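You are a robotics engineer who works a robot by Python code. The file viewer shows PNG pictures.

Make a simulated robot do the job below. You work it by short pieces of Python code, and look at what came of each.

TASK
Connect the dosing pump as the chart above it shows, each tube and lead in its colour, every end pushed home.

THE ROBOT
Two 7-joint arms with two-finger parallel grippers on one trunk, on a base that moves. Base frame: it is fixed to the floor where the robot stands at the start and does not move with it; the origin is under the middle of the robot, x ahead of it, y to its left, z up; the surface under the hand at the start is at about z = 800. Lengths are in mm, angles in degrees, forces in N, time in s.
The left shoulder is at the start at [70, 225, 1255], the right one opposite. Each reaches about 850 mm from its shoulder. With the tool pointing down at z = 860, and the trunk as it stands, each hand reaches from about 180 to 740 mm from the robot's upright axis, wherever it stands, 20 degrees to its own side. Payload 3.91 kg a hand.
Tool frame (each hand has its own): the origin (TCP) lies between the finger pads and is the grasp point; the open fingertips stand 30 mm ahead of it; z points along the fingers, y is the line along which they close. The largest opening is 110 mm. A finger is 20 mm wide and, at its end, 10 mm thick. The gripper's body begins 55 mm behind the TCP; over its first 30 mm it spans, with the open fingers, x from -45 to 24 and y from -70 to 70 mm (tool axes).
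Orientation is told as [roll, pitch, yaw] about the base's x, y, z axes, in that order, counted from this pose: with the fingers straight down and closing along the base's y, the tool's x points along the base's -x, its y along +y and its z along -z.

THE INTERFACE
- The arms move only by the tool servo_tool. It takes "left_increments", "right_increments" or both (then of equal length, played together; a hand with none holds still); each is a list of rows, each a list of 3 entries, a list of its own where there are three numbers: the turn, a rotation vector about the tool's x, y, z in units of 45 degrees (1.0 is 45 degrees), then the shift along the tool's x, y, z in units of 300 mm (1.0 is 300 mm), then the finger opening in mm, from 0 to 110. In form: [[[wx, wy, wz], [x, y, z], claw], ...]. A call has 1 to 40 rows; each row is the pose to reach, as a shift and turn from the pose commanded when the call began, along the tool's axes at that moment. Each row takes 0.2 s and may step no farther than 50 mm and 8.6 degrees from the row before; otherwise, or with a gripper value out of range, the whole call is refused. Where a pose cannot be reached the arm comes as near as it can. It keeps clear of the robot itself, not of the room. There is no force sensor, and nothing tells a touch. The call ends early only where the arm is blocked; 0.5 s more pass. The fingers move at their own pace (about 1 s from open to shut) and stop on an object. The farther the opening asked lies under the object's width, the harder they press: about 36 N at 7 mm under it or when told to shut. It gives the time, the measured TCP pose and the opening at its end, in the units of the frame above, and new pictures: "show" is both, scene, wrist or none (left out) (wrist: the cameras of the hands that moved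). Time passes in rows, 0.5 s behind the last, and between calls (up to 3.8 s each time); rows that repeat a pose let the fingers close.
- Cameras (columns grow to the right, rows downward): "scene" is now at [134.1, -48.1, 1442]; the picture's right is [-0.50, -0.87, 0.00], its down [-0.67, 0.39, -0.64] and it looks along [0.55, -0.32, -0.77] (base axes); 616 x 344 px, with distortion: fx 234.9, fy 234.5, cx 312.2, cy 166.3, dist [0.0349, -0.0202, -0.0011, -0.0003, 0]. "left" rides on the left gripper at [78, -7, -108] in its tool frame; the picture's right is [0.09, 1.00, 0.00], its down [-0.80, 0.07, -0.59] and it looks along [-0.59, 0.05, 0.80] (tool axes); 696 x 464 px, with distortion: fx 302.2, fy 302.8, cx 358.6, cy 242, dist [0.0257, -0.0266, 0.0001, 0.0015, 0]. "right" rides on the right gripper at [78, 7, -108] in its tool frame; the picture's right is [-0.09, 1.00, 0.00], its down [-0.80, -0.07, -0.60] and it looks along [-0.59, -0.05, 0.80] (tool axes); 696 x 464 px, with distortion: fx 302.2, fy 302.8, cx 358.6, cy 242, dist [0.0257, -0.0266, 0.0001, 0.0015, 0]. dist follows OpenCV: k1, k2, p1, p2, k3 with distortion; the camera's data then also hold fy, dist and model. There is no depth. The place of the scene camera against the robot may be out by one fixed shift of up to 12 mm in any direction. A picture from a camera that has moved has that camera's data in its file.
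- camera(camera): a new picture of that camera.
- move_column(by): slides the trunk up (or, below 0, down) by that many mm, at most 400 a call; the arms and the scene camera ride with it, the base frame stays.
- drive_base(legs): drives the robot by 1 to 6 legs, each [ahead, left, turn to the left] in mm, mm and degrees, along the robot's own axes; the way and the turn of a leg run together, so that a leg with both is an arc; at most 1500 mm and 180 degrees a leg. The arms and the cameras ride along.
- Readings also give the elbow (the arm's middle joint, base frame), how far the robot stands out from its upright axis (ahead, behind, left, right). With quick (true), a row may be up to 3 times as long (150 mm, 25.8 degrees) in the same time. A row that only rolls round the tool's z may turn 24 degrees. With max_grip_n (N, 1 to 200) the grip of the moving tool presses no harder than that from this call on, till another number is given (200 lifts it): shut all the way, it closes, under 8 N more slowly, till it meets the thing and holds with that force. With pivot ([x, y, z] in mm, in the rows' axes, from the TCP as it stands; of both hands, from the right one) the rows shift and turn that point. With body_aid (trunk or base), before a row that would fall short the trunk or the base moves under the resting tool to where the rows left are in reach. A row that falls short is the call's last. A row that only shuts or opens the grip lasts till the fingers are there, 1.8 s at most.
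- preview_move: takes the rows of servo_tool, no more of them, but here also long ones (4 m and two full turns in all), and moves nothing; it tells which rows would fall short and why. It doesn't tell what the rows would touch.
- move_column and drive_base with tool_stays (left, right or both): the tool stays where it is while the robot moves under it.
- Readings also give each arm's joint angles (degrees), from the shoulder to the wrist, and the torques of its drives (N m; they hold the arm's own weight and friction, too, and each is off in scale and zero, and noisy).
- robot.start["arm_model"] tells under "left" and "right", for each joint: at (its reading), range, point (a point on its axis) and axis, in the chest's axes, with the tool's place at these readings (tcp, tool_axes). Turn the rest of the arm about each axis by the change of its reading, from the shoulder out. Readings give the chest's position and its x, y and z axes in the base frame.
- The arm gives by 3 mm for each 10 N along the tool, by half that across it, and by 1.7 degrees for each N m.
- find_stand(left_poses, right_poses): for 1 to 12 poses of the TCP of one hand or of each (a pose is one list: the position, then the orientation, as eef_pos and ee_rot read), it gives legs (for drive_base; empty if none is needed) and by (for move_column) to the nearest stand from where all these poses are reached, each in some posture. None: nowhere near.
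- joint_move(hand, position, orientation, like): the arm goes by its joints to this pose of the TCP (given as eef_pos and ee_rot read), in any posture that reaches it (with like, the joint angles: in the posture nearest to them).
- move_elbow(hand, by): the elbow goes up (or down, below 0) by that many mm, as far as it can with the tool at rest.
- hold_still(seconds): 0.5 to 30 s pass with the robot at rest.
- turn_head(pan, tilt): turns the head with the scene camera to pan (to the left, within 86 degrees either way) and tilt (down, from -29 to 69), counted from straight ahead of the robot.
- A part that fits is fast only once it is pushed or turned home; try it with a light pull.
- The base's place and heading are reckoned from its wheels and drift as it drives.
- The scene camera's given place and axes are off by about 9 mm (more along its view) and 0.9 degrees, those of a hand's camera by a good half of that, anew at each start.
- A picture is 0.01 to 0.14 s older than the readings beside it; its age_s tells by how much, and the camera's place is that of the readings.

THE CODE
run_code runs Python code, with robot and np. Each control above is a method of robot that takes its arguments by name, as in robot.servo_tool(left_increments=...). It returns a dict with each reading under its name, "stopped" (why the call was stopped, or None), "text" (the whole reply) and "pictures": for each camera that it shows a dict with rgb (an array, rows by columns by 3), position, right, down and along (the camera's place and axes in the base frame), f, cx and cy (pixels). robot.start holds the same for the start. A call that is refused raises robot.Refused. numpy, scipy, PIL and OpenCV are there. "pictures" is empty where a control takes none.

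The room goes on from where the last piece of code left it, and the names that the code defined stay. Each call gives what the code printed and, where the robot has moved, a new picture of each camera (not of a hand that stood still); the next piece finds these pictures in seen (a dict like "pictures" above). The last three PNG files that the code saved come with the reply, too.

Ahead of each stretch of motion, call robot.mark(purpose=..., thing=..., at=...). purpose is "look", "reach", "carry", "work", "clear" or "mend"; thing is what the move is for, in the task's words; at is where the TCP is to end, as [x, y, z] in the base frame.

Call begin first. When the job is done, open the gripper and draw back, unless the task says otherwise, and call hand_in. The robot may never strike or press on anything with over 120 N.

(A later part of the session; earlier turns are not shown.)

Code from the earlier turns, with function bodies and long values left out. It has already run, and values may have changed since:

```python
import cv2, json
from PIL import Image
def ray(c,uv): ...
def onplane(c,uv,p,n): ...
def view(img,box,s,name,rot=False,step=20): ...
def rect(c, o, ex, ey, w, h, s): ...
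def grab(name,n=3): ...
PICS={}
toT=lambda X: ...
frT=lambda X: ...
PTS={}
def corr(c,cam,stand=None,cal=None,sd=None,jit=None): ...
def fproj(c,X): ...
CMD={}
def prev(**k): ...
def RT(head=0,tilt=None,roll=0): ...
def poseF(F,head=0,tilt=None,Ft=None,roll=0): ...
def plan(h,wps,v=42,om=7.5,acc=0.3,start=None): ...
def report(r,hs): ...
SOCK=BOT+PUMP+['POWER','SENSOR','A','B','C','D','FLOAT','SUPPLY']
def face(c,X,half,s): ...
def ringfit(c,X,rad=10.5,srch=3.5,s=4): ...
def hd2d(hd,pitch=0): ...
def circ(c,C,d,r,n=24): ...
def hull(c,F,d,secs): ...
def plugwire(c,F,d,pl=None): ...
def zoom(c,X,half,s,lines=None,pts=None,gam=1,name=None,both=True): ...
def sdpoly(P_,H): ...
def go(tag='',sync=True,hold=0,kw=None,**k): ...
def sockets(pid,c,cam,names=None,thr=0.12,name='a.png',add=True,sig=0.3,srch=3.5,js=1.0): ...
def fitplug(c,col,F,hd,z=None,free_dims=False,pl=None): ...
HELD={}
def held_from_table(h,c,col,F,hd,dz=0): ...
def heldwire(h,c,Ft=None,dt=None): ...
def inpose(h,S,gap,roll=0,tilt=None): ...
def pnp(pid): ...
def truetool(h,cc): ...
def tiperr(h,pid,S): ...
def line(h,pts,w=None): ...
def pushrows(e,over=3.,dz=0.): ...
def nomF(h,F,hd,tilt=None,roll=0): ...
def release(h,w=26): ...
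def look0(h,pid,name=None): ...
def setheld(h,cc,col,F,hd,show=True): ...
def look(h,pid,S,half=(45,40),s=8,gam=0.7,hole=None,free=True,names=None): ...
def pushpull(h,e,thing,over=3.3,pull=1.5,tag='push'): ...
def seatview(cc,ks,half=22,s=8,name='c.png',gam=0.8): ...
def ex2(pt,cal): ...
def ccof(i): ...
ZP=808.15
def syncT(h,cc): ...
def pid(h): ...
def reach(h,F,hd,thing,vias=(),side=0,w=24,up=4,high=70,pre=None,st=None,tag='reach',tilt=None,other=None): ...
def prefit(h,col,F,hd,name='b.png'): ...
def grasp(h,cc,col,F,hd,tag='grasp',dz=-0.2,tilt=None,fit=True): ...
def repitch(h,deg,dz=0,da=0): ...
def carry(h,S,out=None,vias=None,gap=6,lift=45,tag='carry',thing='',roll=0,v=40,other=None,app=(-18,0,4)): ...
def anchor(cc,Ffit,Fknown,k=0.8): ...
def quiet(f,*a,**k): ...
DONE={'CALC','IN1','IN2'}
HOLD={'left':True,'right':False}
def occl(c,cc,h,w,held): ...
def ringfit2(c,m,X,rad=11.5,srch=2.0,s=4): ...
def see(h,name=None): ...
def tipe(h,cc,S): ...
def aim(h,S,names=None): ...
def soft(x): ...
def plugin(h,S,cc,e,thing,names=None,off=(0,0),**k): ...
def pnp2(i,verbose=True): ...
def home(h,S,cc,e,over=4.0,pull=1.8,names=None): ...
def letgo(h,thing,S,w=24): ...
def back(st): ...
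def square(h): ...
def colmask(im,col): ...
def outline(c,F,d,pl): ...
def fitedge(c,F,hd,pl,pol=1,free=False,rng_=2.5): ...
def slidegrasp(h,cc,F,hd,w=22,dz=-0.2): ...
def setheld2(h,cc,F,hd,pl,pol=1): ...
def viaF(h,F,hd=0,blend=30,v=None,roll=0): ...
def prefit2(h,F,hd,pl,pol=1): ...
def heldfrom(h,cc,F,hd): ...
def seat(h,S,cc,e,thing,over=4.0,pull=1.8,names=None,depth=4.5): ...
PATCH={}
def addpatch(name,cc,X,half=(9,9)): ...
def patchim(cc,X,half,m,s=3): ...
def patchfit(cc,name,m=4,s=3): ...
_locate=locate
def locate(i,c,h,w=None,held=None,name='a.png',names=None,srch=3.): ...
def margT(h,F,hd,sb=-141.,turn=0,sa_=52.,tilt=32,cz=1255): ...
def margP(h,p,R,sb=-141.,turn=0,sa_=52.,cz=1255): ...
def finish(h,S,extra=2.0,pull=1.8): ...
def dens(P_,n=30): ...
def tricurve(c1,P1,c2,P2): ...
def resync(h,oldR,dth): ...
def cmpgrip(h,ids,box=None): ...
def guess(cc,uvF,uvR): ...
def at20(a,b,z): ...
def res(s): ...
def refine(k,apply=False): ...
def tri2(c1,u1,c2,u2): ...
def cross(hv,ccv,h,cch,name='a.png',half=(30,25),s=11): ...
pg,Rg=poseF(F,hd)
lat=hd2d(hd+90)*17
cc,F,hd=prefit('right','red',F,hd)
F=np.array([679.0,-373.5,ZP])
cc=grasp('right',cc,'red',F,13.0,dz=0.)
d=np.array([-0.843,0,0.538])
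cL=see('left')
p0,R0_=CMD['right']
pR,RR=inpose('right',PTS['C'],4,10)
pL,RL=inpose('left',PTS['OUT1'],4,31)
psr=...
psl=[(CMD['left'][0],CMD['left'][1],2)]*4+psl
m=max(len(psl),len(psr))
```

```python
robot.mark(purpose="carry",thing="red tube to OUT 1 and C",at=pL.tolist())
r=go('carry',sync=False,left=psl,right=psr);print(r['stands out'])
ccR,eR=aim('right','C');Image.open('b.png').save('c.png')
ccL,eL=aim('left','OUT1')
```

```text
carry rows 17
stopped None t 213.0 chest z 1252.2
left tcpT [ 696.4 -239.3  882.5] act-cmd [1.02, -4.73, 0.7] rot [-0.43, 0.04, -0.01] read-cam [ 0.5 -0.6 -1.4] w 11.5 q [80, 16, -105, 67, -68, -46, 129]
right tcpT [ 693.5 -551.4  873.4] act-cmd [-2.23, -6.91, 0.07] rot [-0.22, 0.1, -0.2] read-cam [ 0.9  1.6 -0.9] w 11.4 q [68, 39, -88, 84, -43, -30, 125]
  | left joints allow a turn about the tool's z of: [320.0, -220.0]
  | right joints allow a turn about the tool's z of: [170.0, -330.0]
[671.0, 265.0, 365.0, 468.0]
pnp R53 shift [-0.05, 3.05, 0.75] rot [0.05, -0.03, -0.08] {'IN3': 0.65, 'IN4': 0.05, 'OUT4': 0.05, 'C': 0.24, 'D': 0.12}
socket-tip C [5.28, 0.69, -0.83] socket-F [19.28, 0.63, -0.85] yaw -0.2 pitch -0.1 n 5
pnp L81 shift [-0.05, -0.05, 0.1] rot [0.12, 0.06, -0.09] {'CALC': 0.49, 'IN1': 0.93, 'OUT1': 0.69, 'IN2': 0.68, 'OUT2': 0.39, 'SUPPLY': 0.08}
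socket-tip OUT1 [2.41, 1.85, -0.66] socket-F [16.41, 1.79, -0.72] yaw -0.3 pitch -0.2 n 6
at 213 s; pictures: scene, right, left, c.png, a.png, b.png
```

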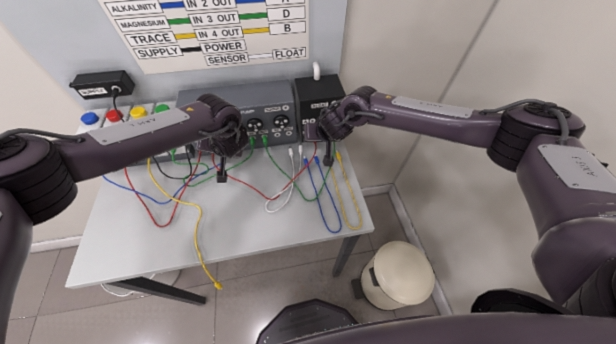

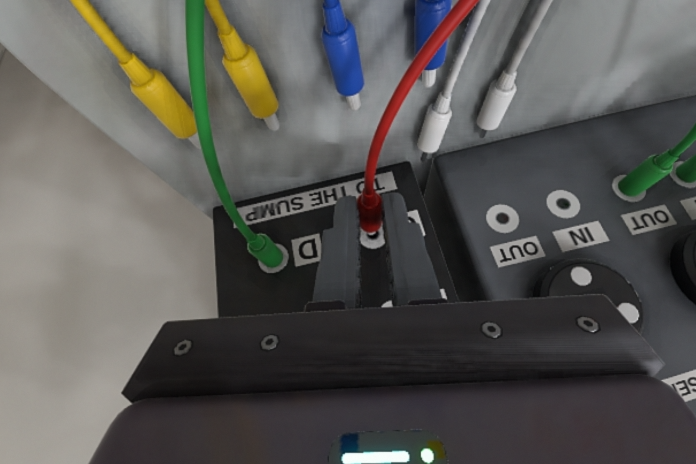

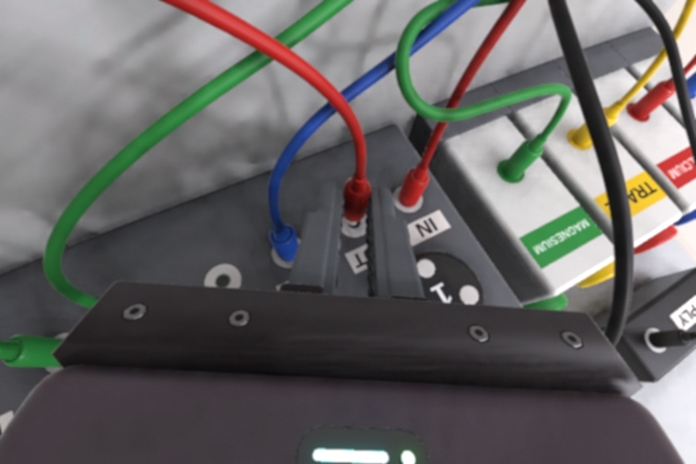

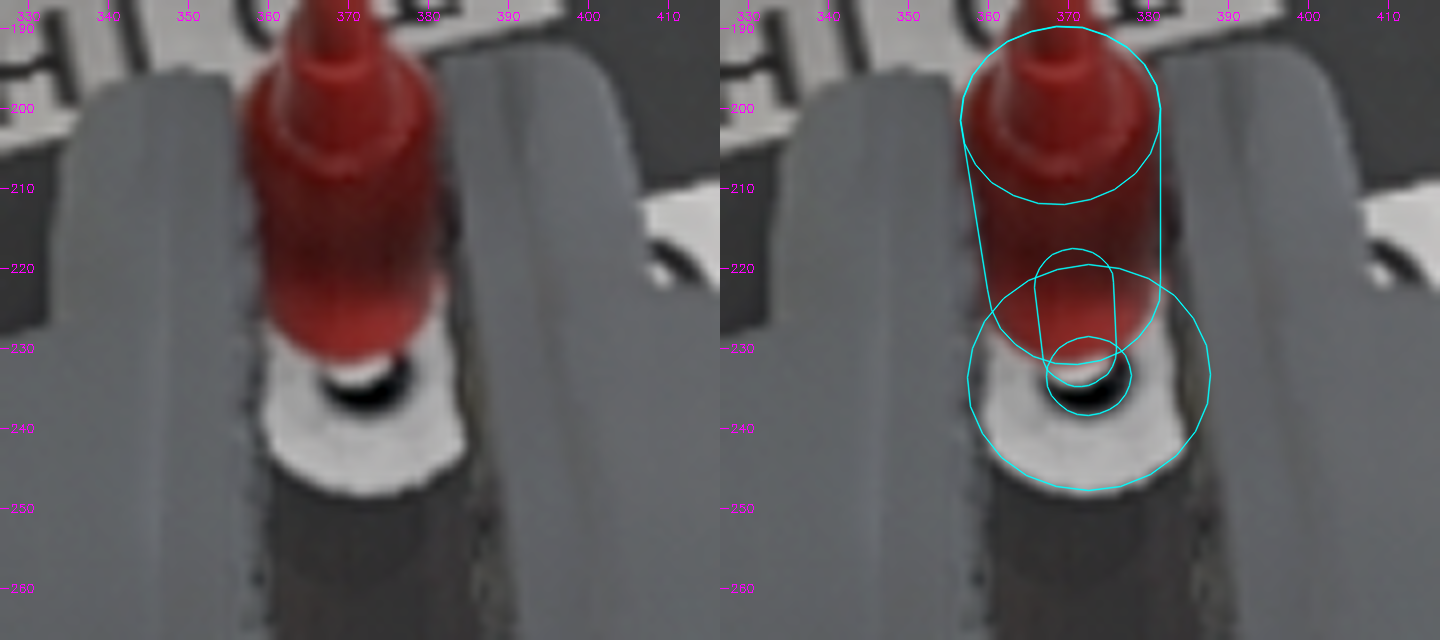

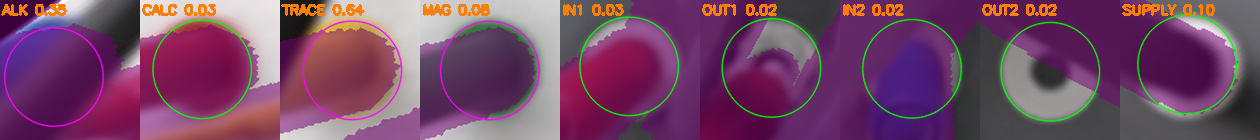

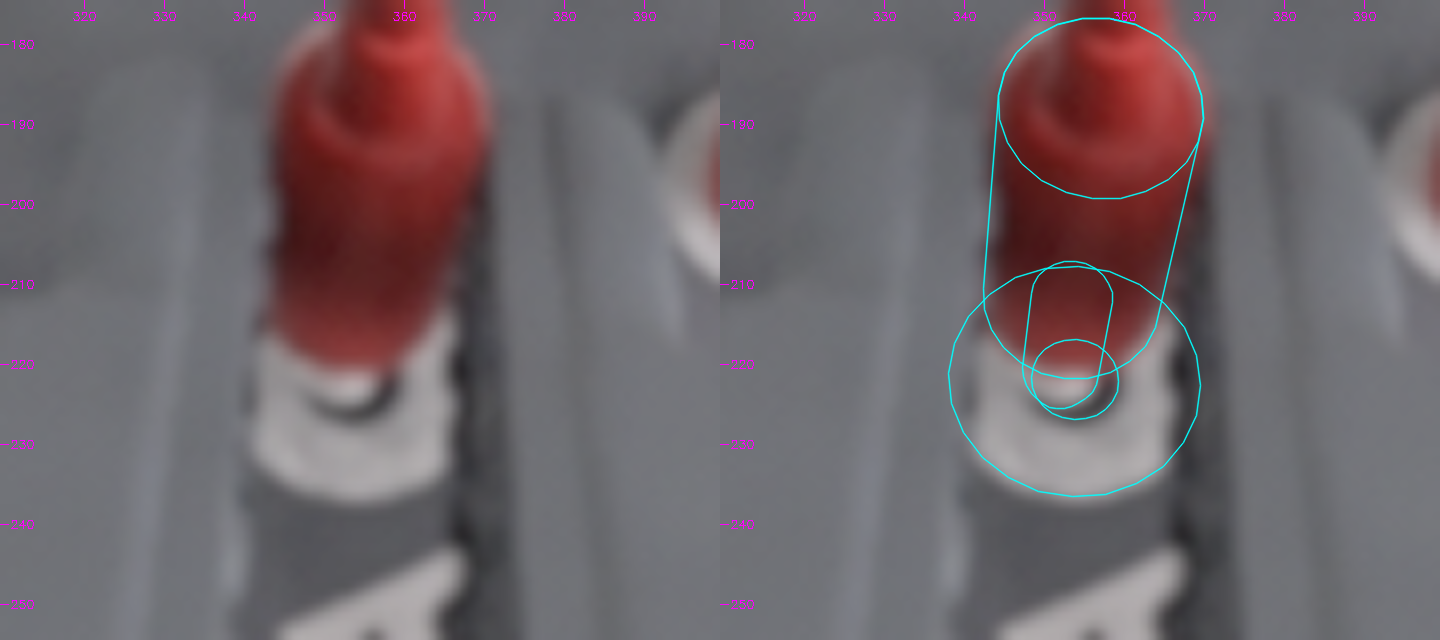

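```python
def panel(c,b0,b1,z0,z1,s=3,name=None,step=20):
    im=rect(c,frT([742,b1,z1]),frT([0,-1,0]),[0,0,-1],b1-b0,z1-z0,s).copy()
    for y in range(int(np.ceil(b0/step))*step,int(b1),step):
        if y%40==0: cv2.putText(im,str(y),(int((b1-y)*s)-15,12),0,0.4,(255,0,255),1)
        for z in range(int(np.ceil(z0/step))*step,int(z1),step): cv2.drawMarker(im,(int(round((b1-y)*s)),int(round((z1-z)*s))),(255,0,255),0,3,1)
    for z in range(int(np.ceil(z0/step))*step,int(z1),step): cv2.putText(im,str(z),(2,int((z1-z)*s)+4),0,0.4,(255,0,255),1)
    if name: Image.fromarray(im).save(name)
    return im
Image.fromarray(np.vstack([panel(ccof(i),-650,-150,810,990,2.8) for i in['R49','R42']])).save('a.png')
Image.fromarray(np.vstack([panel(ccof(i),-330,50,830,990,3.4) for i in['R35','L62']])).save('b.png')
```

```text
at 213 s; pictures: a.png, b.png
```

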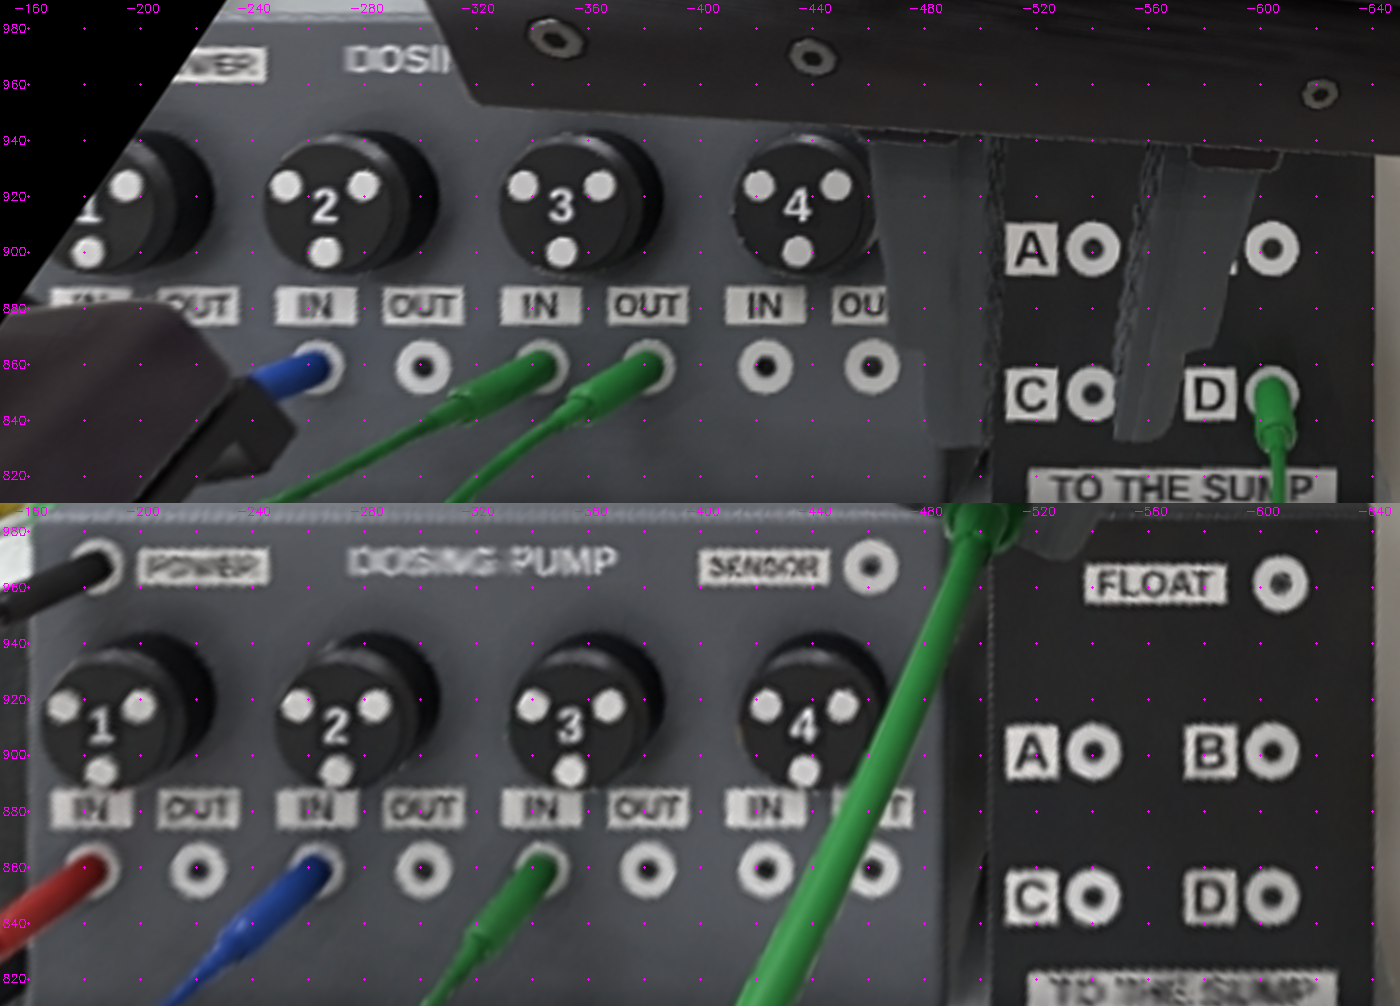

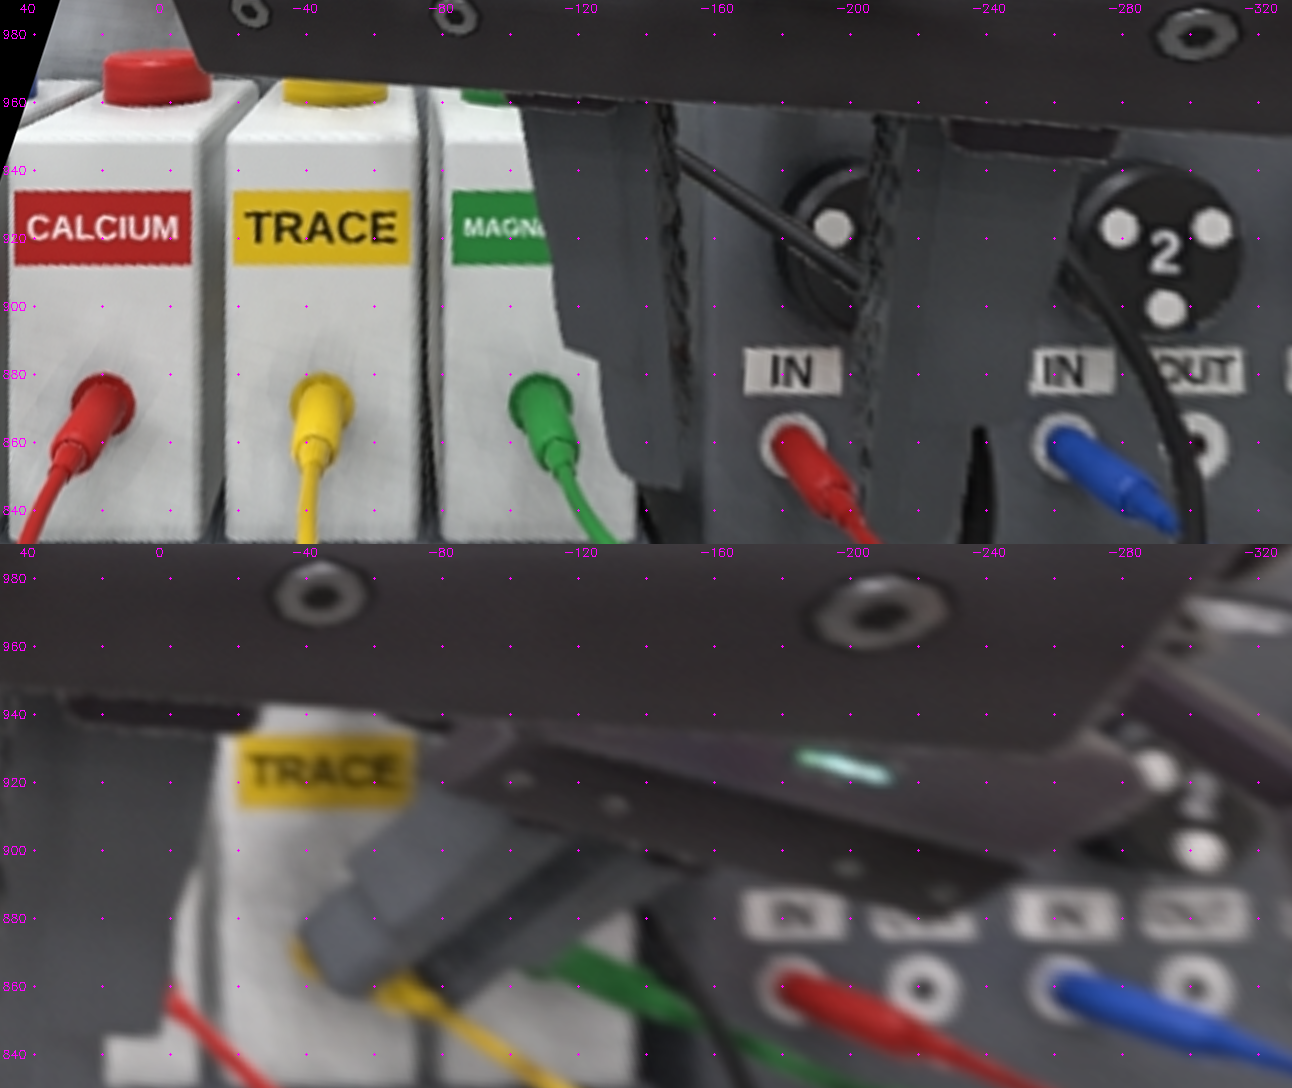

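```python
P_=lambda b,z:frT([742,b,z])
for nm,i,b,z,half in[('lI1','R35',-183,881,(16,8)),('lI2','R49',-263,881,(16,8)),('lO2','R49',-301,881,(16,8)),('lI3','R49',-343,881,(16,8)),('lO3','R49',-381,881,(16,8)),('lI4','R49',-423,881,(16,8)),('lO4','R43',-461,881,(16,8)),('lO1','R42',-221,880.5,(16,7.5)),
   ('lA','R49',-518,901,(10.5,11)),('lC','R49',-518,849,(10.5,11)),('lD','R49',-582,849,(10.5,11)),('lB','R42',-582,901,(10.5,11)),('lF','R42',-563,961,(27,9)),('lS','R42',-423,967.5,(25,8)),('lM','R35',-96,923,(12,13)),('lT','R35',-47,923,(22,13))]:
    addpatch(nm,ccof(i),P_(b,z),half)
USEP={k for k in PATCH if k not in('lab1','lab2')}
def locate(i,c,h,w=None,held=None,name='a.png',names=None,srch=3.):
    names=names or [k for k in SOCK if k not in DONE]
    cc=_locate(i,c,h,w,held,name,names,srch);d=PICS[i];n=0;H,W=c['rgb'].shape[:2]
    for k in PATCH:
        v=PTS[k]-cc['position']
        if k in USEP and v@cc['along']>0.55*np.linalg.norm(v):
            u=fproj(cc,PTS[k])[0]
            if not(5<u[0]<W-5 and 5<u[1]<H-5): continue
            uv=patchfit(cc,k)
            if uv is not None: d['obs'][k]=uv;d['osig'][k]=0.2;n+=1
    return pnp2(i) if n else cc
ccR,eR=aim('right','C');Image.open('b.png').save('c.png')
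ccL,eL=aim('left','OUT1')
```

```text
pnp R54 shift [0.17, 2.88, 0.67] rot [0.07, -0.03, 0.0] {'IN4': 0.02, 'OUT4': 0.01, 'C': 0.29}
pnp R54 shift [0.3, 3.12, 0.78] rot [0.01, -0.02, -0.03] {'IN4': 0.06, 'OUT4': 0.03, 'C': 0.41, 'lO3': 0.13, 'lI4': 0.05, 'lO4': 0.09, 'lD': 0.09}
socket-tip C [4.95, 0.63, -0.81] socket-F [18.95, 0.58, -0.83] yaw -0.2 pitch -0.1 n 7
pnp L82 shift [-0.57, -0.18, 0.11] rot [-0.06, 0.0, 0.03] {'OUT1': 0.38, 'OUT2': 0.09}
pnp L82 shift [-0.05, -0.06, 0.06] rot [-0.01, 0.04, -0.06] {'OUT1': 0.69, 'OUT2': 0.15, 'lI1': 0.14, 'lM': 0.13}
socket-tip OUT1 [2.42, 1.89, -0.61] socket-F [16.42, 1.83, -0.66] yaw -0.2 pitch -0.2 n 4
at 213 s; pictures: c.png, a.png, b.png
```

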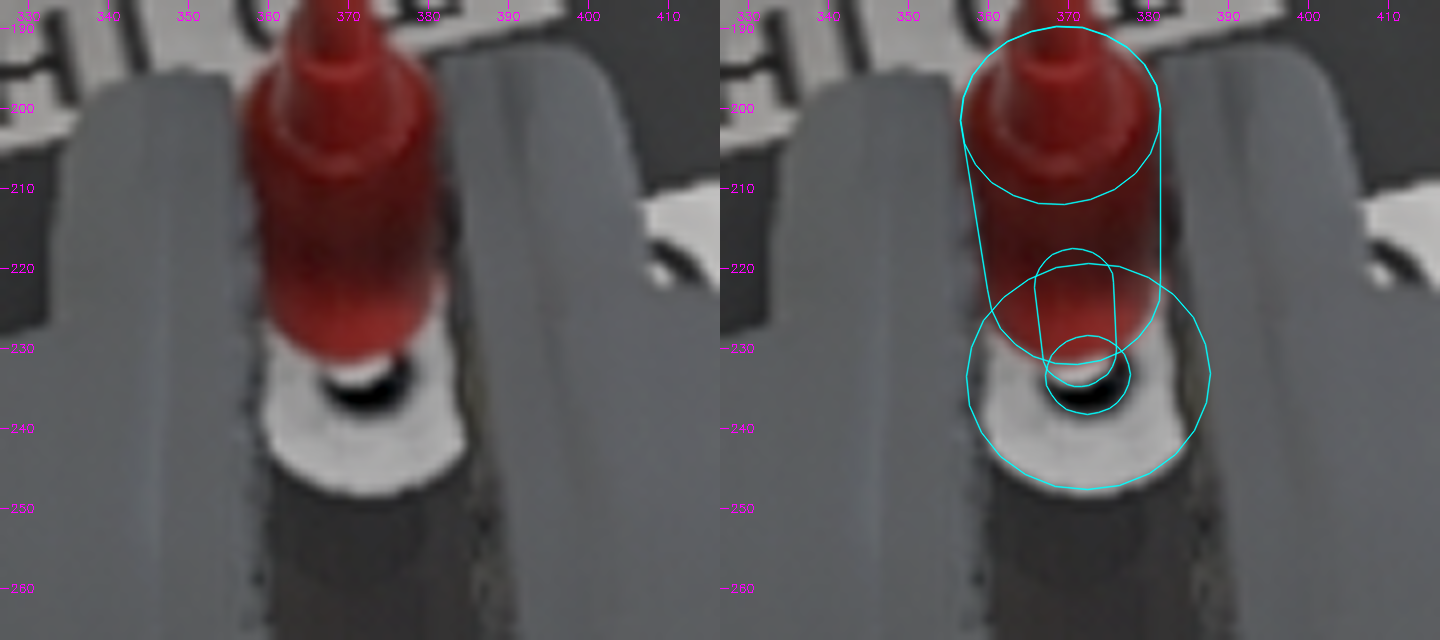

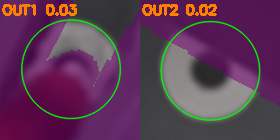

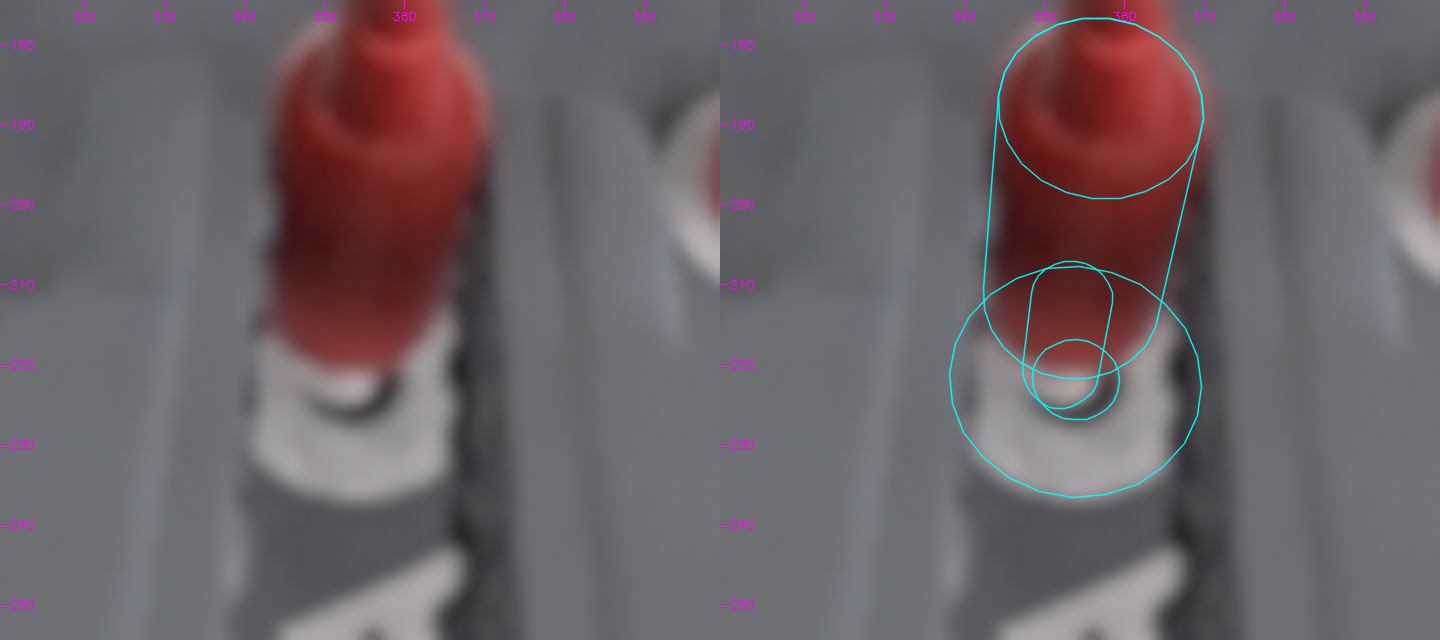

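```python
ccL,eL,ok=quiet(plugin,'left','OUT1',ccL,eL,'red tube into OUT 1');print(ok)
```

```text
socket-tip OUT1 [1.58, 1.04, -0.7] socket-F [15.58, 0.97, -0.76] yaw -0.3 pitch -0.3 n 3
MOUTH [1.58, 1.04, -0.7]
socket-tip OUT1 [-4.54, 0.26, -0.56] socket-F [9.46, 0.21, -0.66] yaw -0.2 pitch -0.4 n 4
ENTERED gap 9.46 give -0.12
socket-tip OUT1 [-14.31, 0.24, -0.35] socket-F [-0.31, 0.21, -0.55] yaw -0.1 pitch -0.8 n 3
PUSHED gap -0.31 give 3.49
socket-tip OUT1 [-14.37, 0.26, -0.41] socket-F [-0.37, 0.22, -0.49] yaw -0.2 pitch -0.3 n 3
PULLED gap -0.37 moved -0.05 stretch 1.63
True
at 217 s; pictures: scene, left, c.png, a.png, b.png
```

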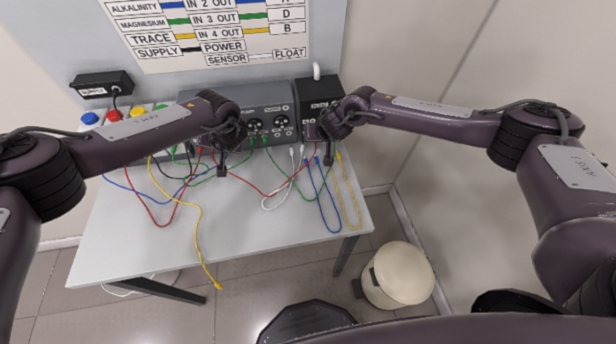

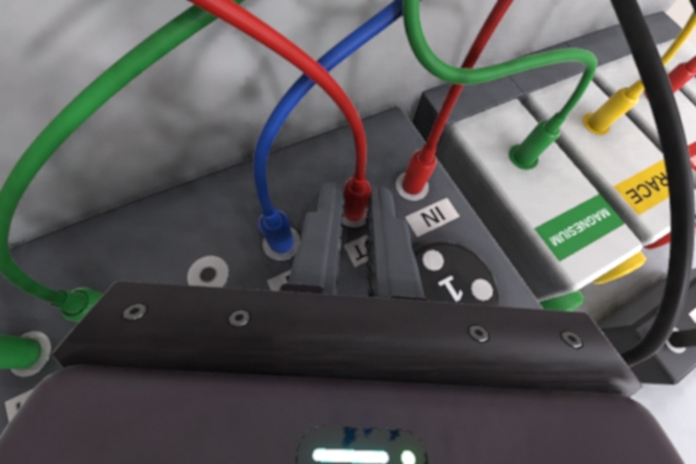

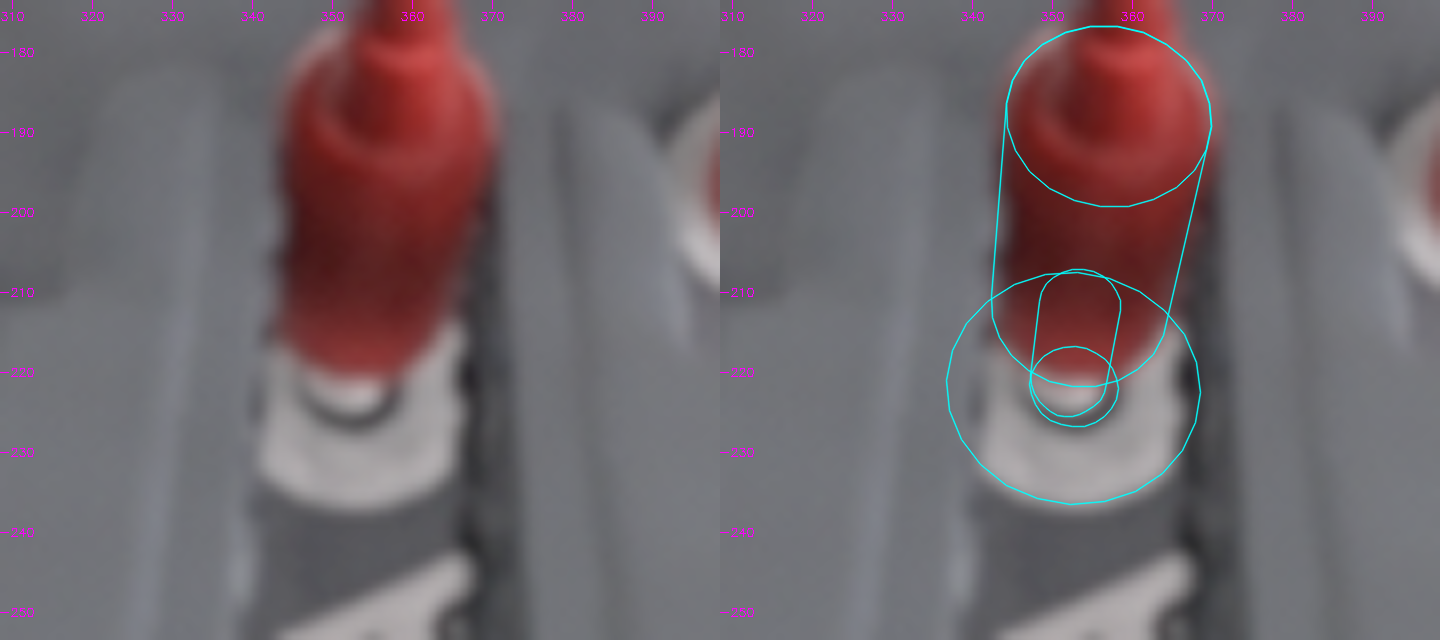

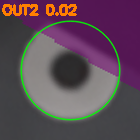

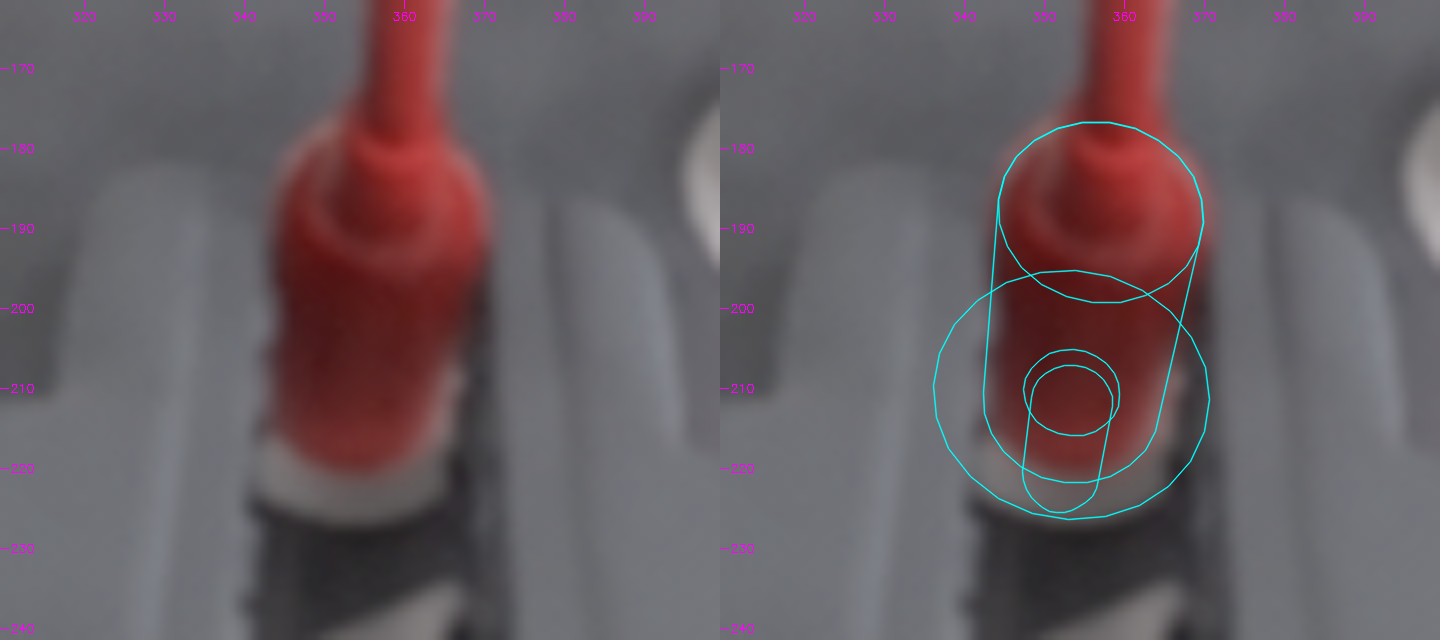

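```python
ccR,eR=quiet(aim,'right','C')
ccR,eR,ok=quiet(plugin,'right','C',ccR,eR,'red tube into C');print(ok)
cs=corr(grab('scene'),'scene',3,jit=PICS['S1']['jit']);view(cs['rgb'],(220,120,380,250),7,'a.png',step=10)
```

```text
socket-tip C [4.6, 0.76, -0.66] socket-F [18.6, 0.72, -0.68] yaw -0.2 pitch -0.1 n 7
socket-tip C [1.38, 0.86, 0.8] socket-F [15.38, 0.81, 0.77] yaw -0.2 pitch -0.1 n 7
MOUTH [1.38, 0.86, 0.8]
socket-tip C [-4.17, -0.25, -0.6] socket-F [9.83, -0.29, -0.63] yaw -0.2 pitch -0.1 n 7
ENTERED gap 9.83 give 0.33
socket-tip C [-13.1, -0.27, -0.1] socket-F [0.9, -0.25, -0.24] yaw 0.1 pitch -0.6 n 5
PUSHED gap 0.90 give 4.67
socket-tip C [-13.1, -0.23, -0.16] socket-F [0.9, -0.24, -0.19] yaw -0.1 pitch -0.1 n 5
PULLED gap 0.90 moved 0.00 stretch 1.58
True
at 221 s; pictures: scene, right, c.png, b.png, a.png
```

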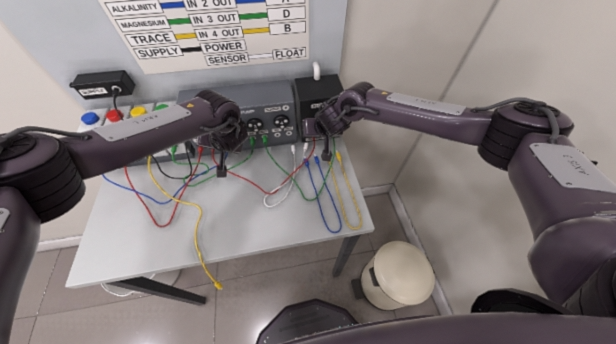

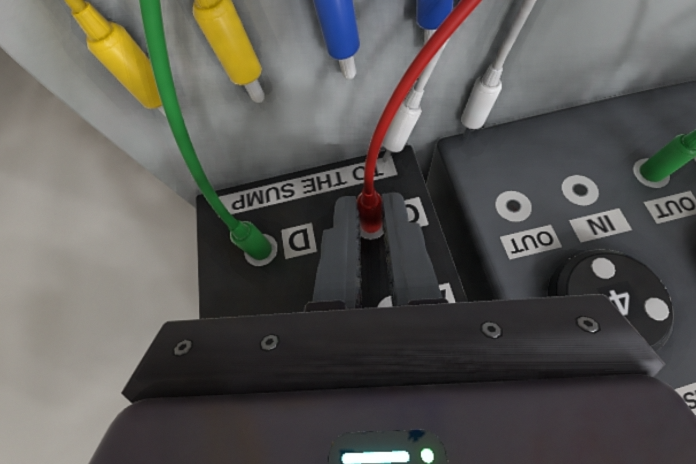

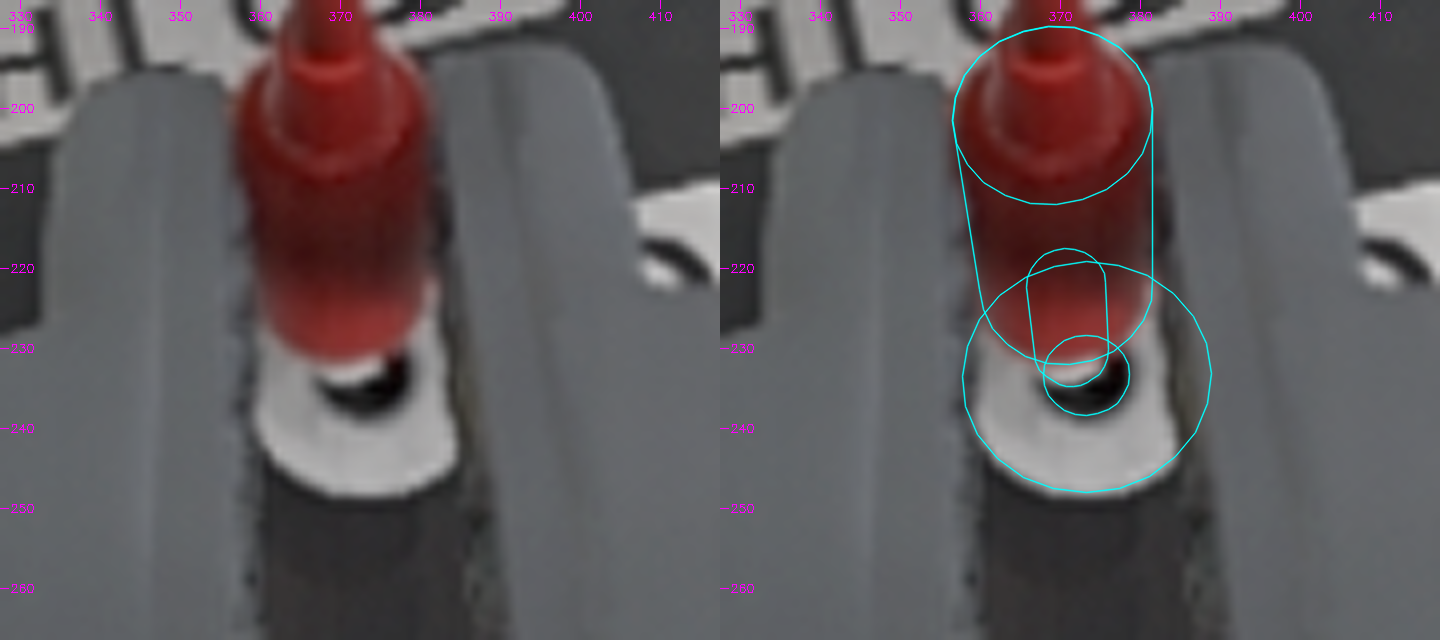

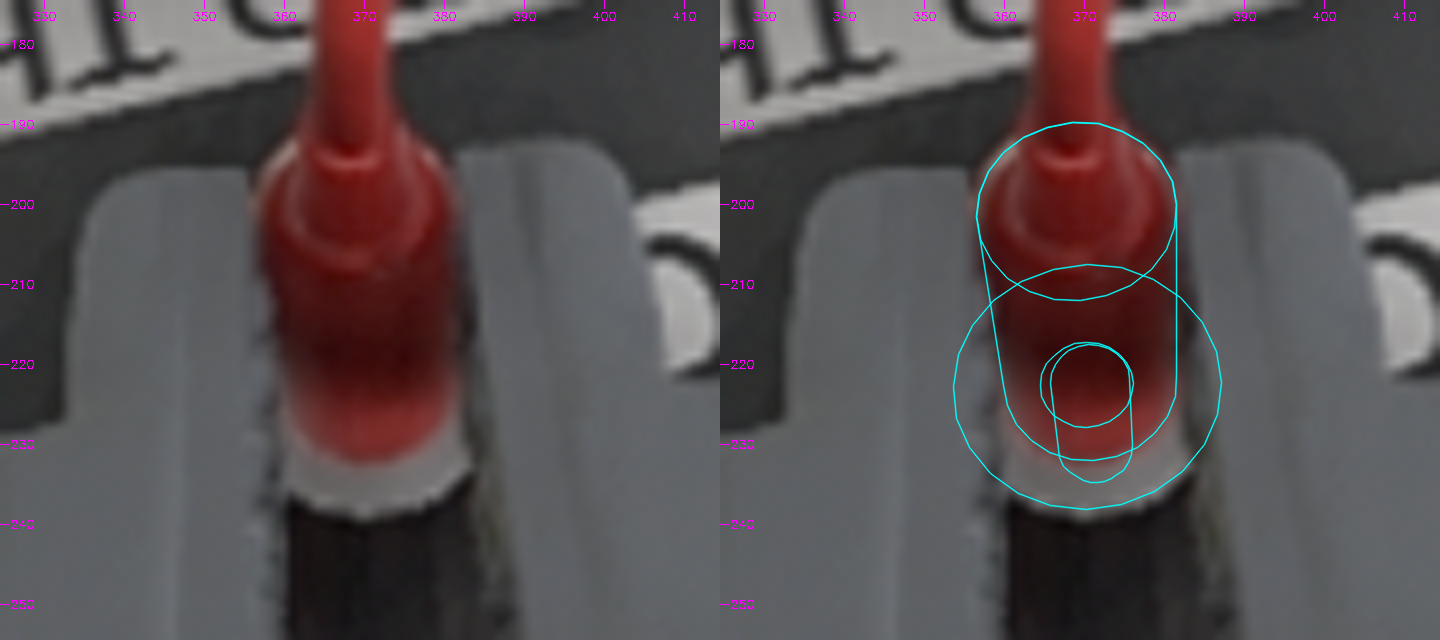

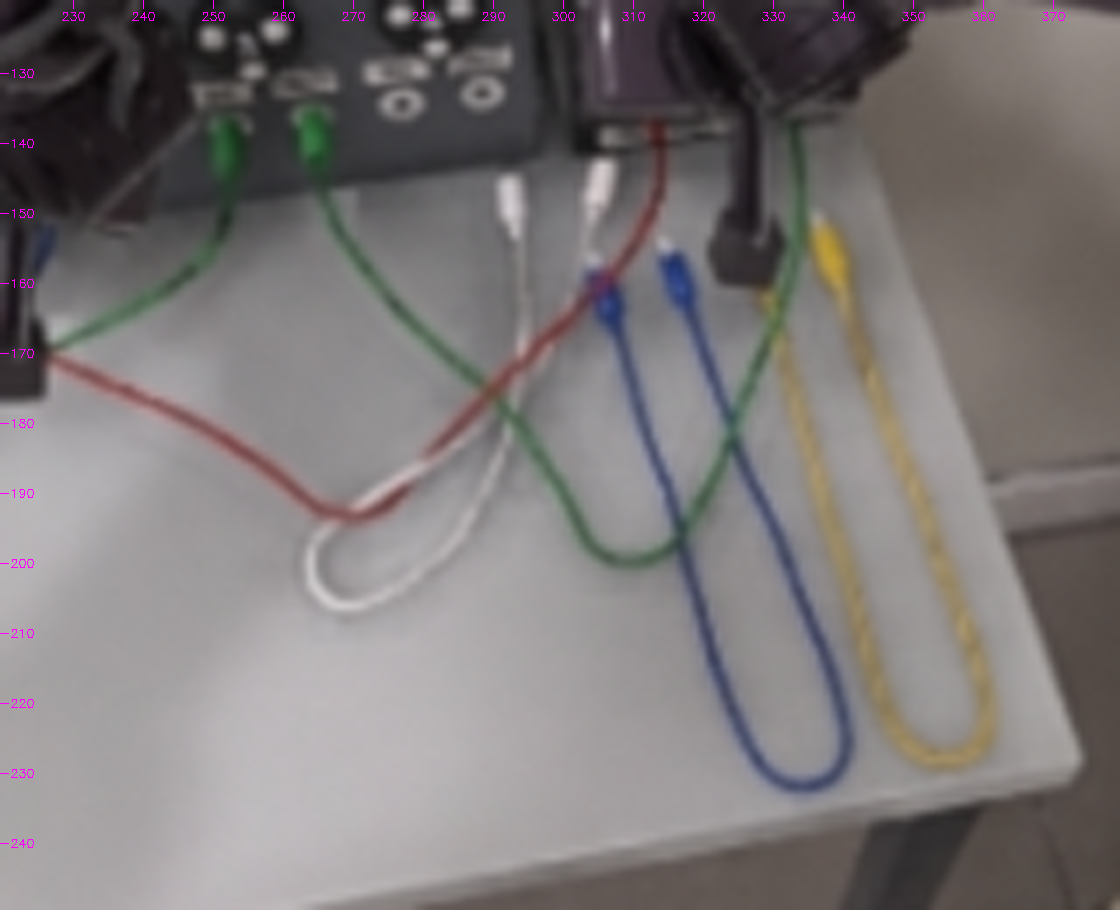

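```python
def trace(c,col,p0,p1,n=8,rad=6):
    M=colmask(c['rgb'],col);out=[]
    return out
def tricurve(c1,P1,c2,P2,verbose=True):
    D=dens(P2);R2=[ray(c2,p) for p in D];out=[]
    for p in P1:
        o,v=ray(c1,p);best_=None
        for (o2,v2),q in zip(R2,D):
            A=np.stack([v,-v2],1);t=np.linalg.lstsq(A,o2-o,rcond=None)[0];X=o+v*t[0];dd=np.linalg.norm(X-o2-v2*t[1])
            if best_ is None or dd<best_[0]: best_=(dd,toT(X),q)
        out.append(best_[1])
        if verbose: print(p,'->',np.round(best_[1]),'miss %.1f'%best_[0],np.round(best_[2]))
    return np.array(out)
sred=[(313.5,138),(313.5,148),(310,155),(305,161),(296,170),(288,177),(280,185)]
sgrn=[(333,138),(334,148),(333,157),(330,166),(324,181),(318,195),(310,200)]
tricurve(ccR,[(371,165),(385,120),(410,75),(440,35),(470,3)],cs,sred)
tricurve(ccR,[(225,215),(195,170),(175,120),(160,65),(150,5)],cs,sgrn)
# the same curves, assumed sagging evenly, seen from the head
for P1,zs in((sred,[849,846,842,838,828,822,812]),(sgrn,[849,846,843,838,826,812,808])):
    print([np.round(toT(onplane(cs,p,[0,0,z],[0,0,1]))).tolist() for p,z in zip(P1,zs)])
```

```text
(371, 165) -> [ 693. -537.  846.] miss 0.1 [314. 145.]
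(385, 120) -> [ 674. -530.  841.] miss 0.3 [312. 150.]
(410, 75) -> [ 661. -521.  837.] miss 0.2 [310. 155.]
(440, 35) -> [ 652. -511.  834.] miss 0.3 [308. 158.]
(470, 3) -> [ 644. -504.  834.] miss 0.2 [306. 160.]
(225, 215) -> [ 706. -606.  845.] miss 0.1 [333. 139.]
(195, 170) -> [ 674. -601.  844.] miss 0.1 [334. 147.]
(175, 120) -> [ 654. -596.  841.] miss 0.1 [334. 152.]
(160, 65) -> [ 641. -592.  835.] miss 0.3 [333. 157.]
(150, 5) -> [ 627. -584.  835.] miss 0.1 [332. 160.]
[[719.0, -542.0, 849.0], [679.0, -535.0, 846.0], [655.0, -519.0, 842.0], [638.0, -500.0, 838.0], [616.0, -467.0, 828.0], [598.0, -440.0, 822.0], [580.0, -412.0, 812.0]]
[[707.0, -606.0, 849.0], [667.0, -600.0, 846.0], [634.0, -589.0, 843.0], [605.0, -573.0, 838.0], [562.0, -545.0, 826.0], [525.0, -520.0, 812.0], [515.0, -494.0, 808.0]]
at 221 s; pictures: none, as the robot has not moved
```

```python
B3=np.array([664.5,-502,ZP]);B4=np.array([667.7,-537.7,ZP])
preL,stL=letgo('left','red tube','OUT1',w=22);preR,stR=letgo('right','red tube','C',w=22)
psr=preR+plan('right',[(stR[0]+frT([-20,-5,28]),stR[1],22,15,20),(frT([610,-690,935]),RT(18,32,10),22)],start=stR)
Fb=B3-toT(hd2d(5))*42;pg,Rg=poseF(Fb,5.2)
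psl=preL+plan('left',[(stL[0]+frT([-22,-16,22]),stL[1],22,15,20),(frT([615,-350,935]),RT(3,32,14),22,40),(pg+[0,0,75],Rg,22,25),(pg+[0,0,1.5],Rg,22,0,22)],start=stL)
m=max(len(psl),len(psr))
for a_,b_ in zip(psl+psl[-1:]*m,psr+psr[-1:]*(m-len(psr))): print(toT(a_[0]),toT(b_[0]),round(np.linalg.norm(a_[0]-b_[0])))
robot.mark(purpose="reach",thing="blue tube on the right, left plug",at=poseF(B3,5.2)[0].tolist())
r=go('reach',sync=False,left=psl,right=psr);print(r['stands out'])
cR=see('right');cc,F,hd=prefit('left','blue',B3,5.2)
```

```text
[ 713.9 -234.7  882.4] [ 712.9 -544.6  873.1] 310
[ 713.9 -234.7  882.4] [ 712.9 -544.6  873.1] 310
[ 707.9 -239.1  888.3] [ 707.7 -545.9  880.4] 307
[ 695.1 -248.9  900.5] [ 696.5 -549.7  895.5] 301
[ 676.  -271.3  910.7] [ 680.3 -571.   906.3] 300
[ 651.7 -302.6  920.4] [ 660.7 -604.1  914.3] 302
[ 627.9 -335.5  929.3] [ 640.8 -637.8  922.4] 303
[ 612.7 -373.8  930.4] [ 624.8 -665.   929. ] 291
[ 606.6 -414.4  924.2] [ 614.5 -682.3  933.1] 268
[ 601.3 -455.1  917.4] [ 610. -690.  935.] 236
[ 596.3 -493.6  909.6] [ 610. -690.  935.] 198
[ 594.4 -508.1  886.6] [ 610. -690.  935.] 189
[ 594.4 -508.2  864.7] [ 610. -690.  935.] 196
[ 594.4 -508.2  844.5] [ 610. -690.  935.] 204
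[ 594.4 -508.2  835. ] [ 610. -690.  935.] 208
reach rows 15
stopped None t 224.6 chest z 1253.9
left tcpT [ 595.7 -511.5  837.1] act-cmd [1.37, -3.24, 2.13] rot [-0.14, -0.1, -0.15] read-cam [-1.4  0.1 -0.4] w 21.5 q [67, -5, -96, 64, -61, -48, 153]
right tcpT [ 609.8 -694.9  934.8] act-cmd [-0.18, -4.94, -0.16] rot [0.16, 0.13, -0.22] read-cam [-0.4  1.1 -2.4] w 21.4 q [70, 73, -84, 106, -44, -8, 104]
  | left joints allow a turn about the tool's z of: [140.0, -140.0]
  | right joints allow a turn about the tool's z of: [70.0, -280.0]
[566.0, 265.0, 282.0, 577.0]
pnp R60 shift [-0.84, 3.06, 0.1] rot [-0.02, 0.01, -0.01] {'OUT2': 0.26, 'IN4': 0.06, 'OUT4': 0.06, 'A': 0.05}
pnp R60 shift [-1.46, 3.23, 0.17] rot [-0.0, 0.03, -0.11] {'OUT2': 0.15, 'IN4': 0.08, 'OUT4': 0.04, 'A': 0.09, 'lI2': 0.07, 'lO2': 0.04, 'lI3': 0.01, 'lO3': 0.02, 'lI4': 0.08, 'lO4': 0.06, 'lO1': 0.18, 'lA': 0.06, 'lC': 0.14}
R60 true-cmd [-0.38, 1.3, -0.04]
pnp L87 shift [-1.05, 0.54, -0.58] rot [-0.03, 0.02, 0.11] {'lI1': 0.03}
L87 true-cmd [1.23, 0.73, 1.49]
plug (array([ 665.2, -502.5,  808.1]), 4.5, 0.085)
at 225 s; pictures: scene, right, left, b.png
```

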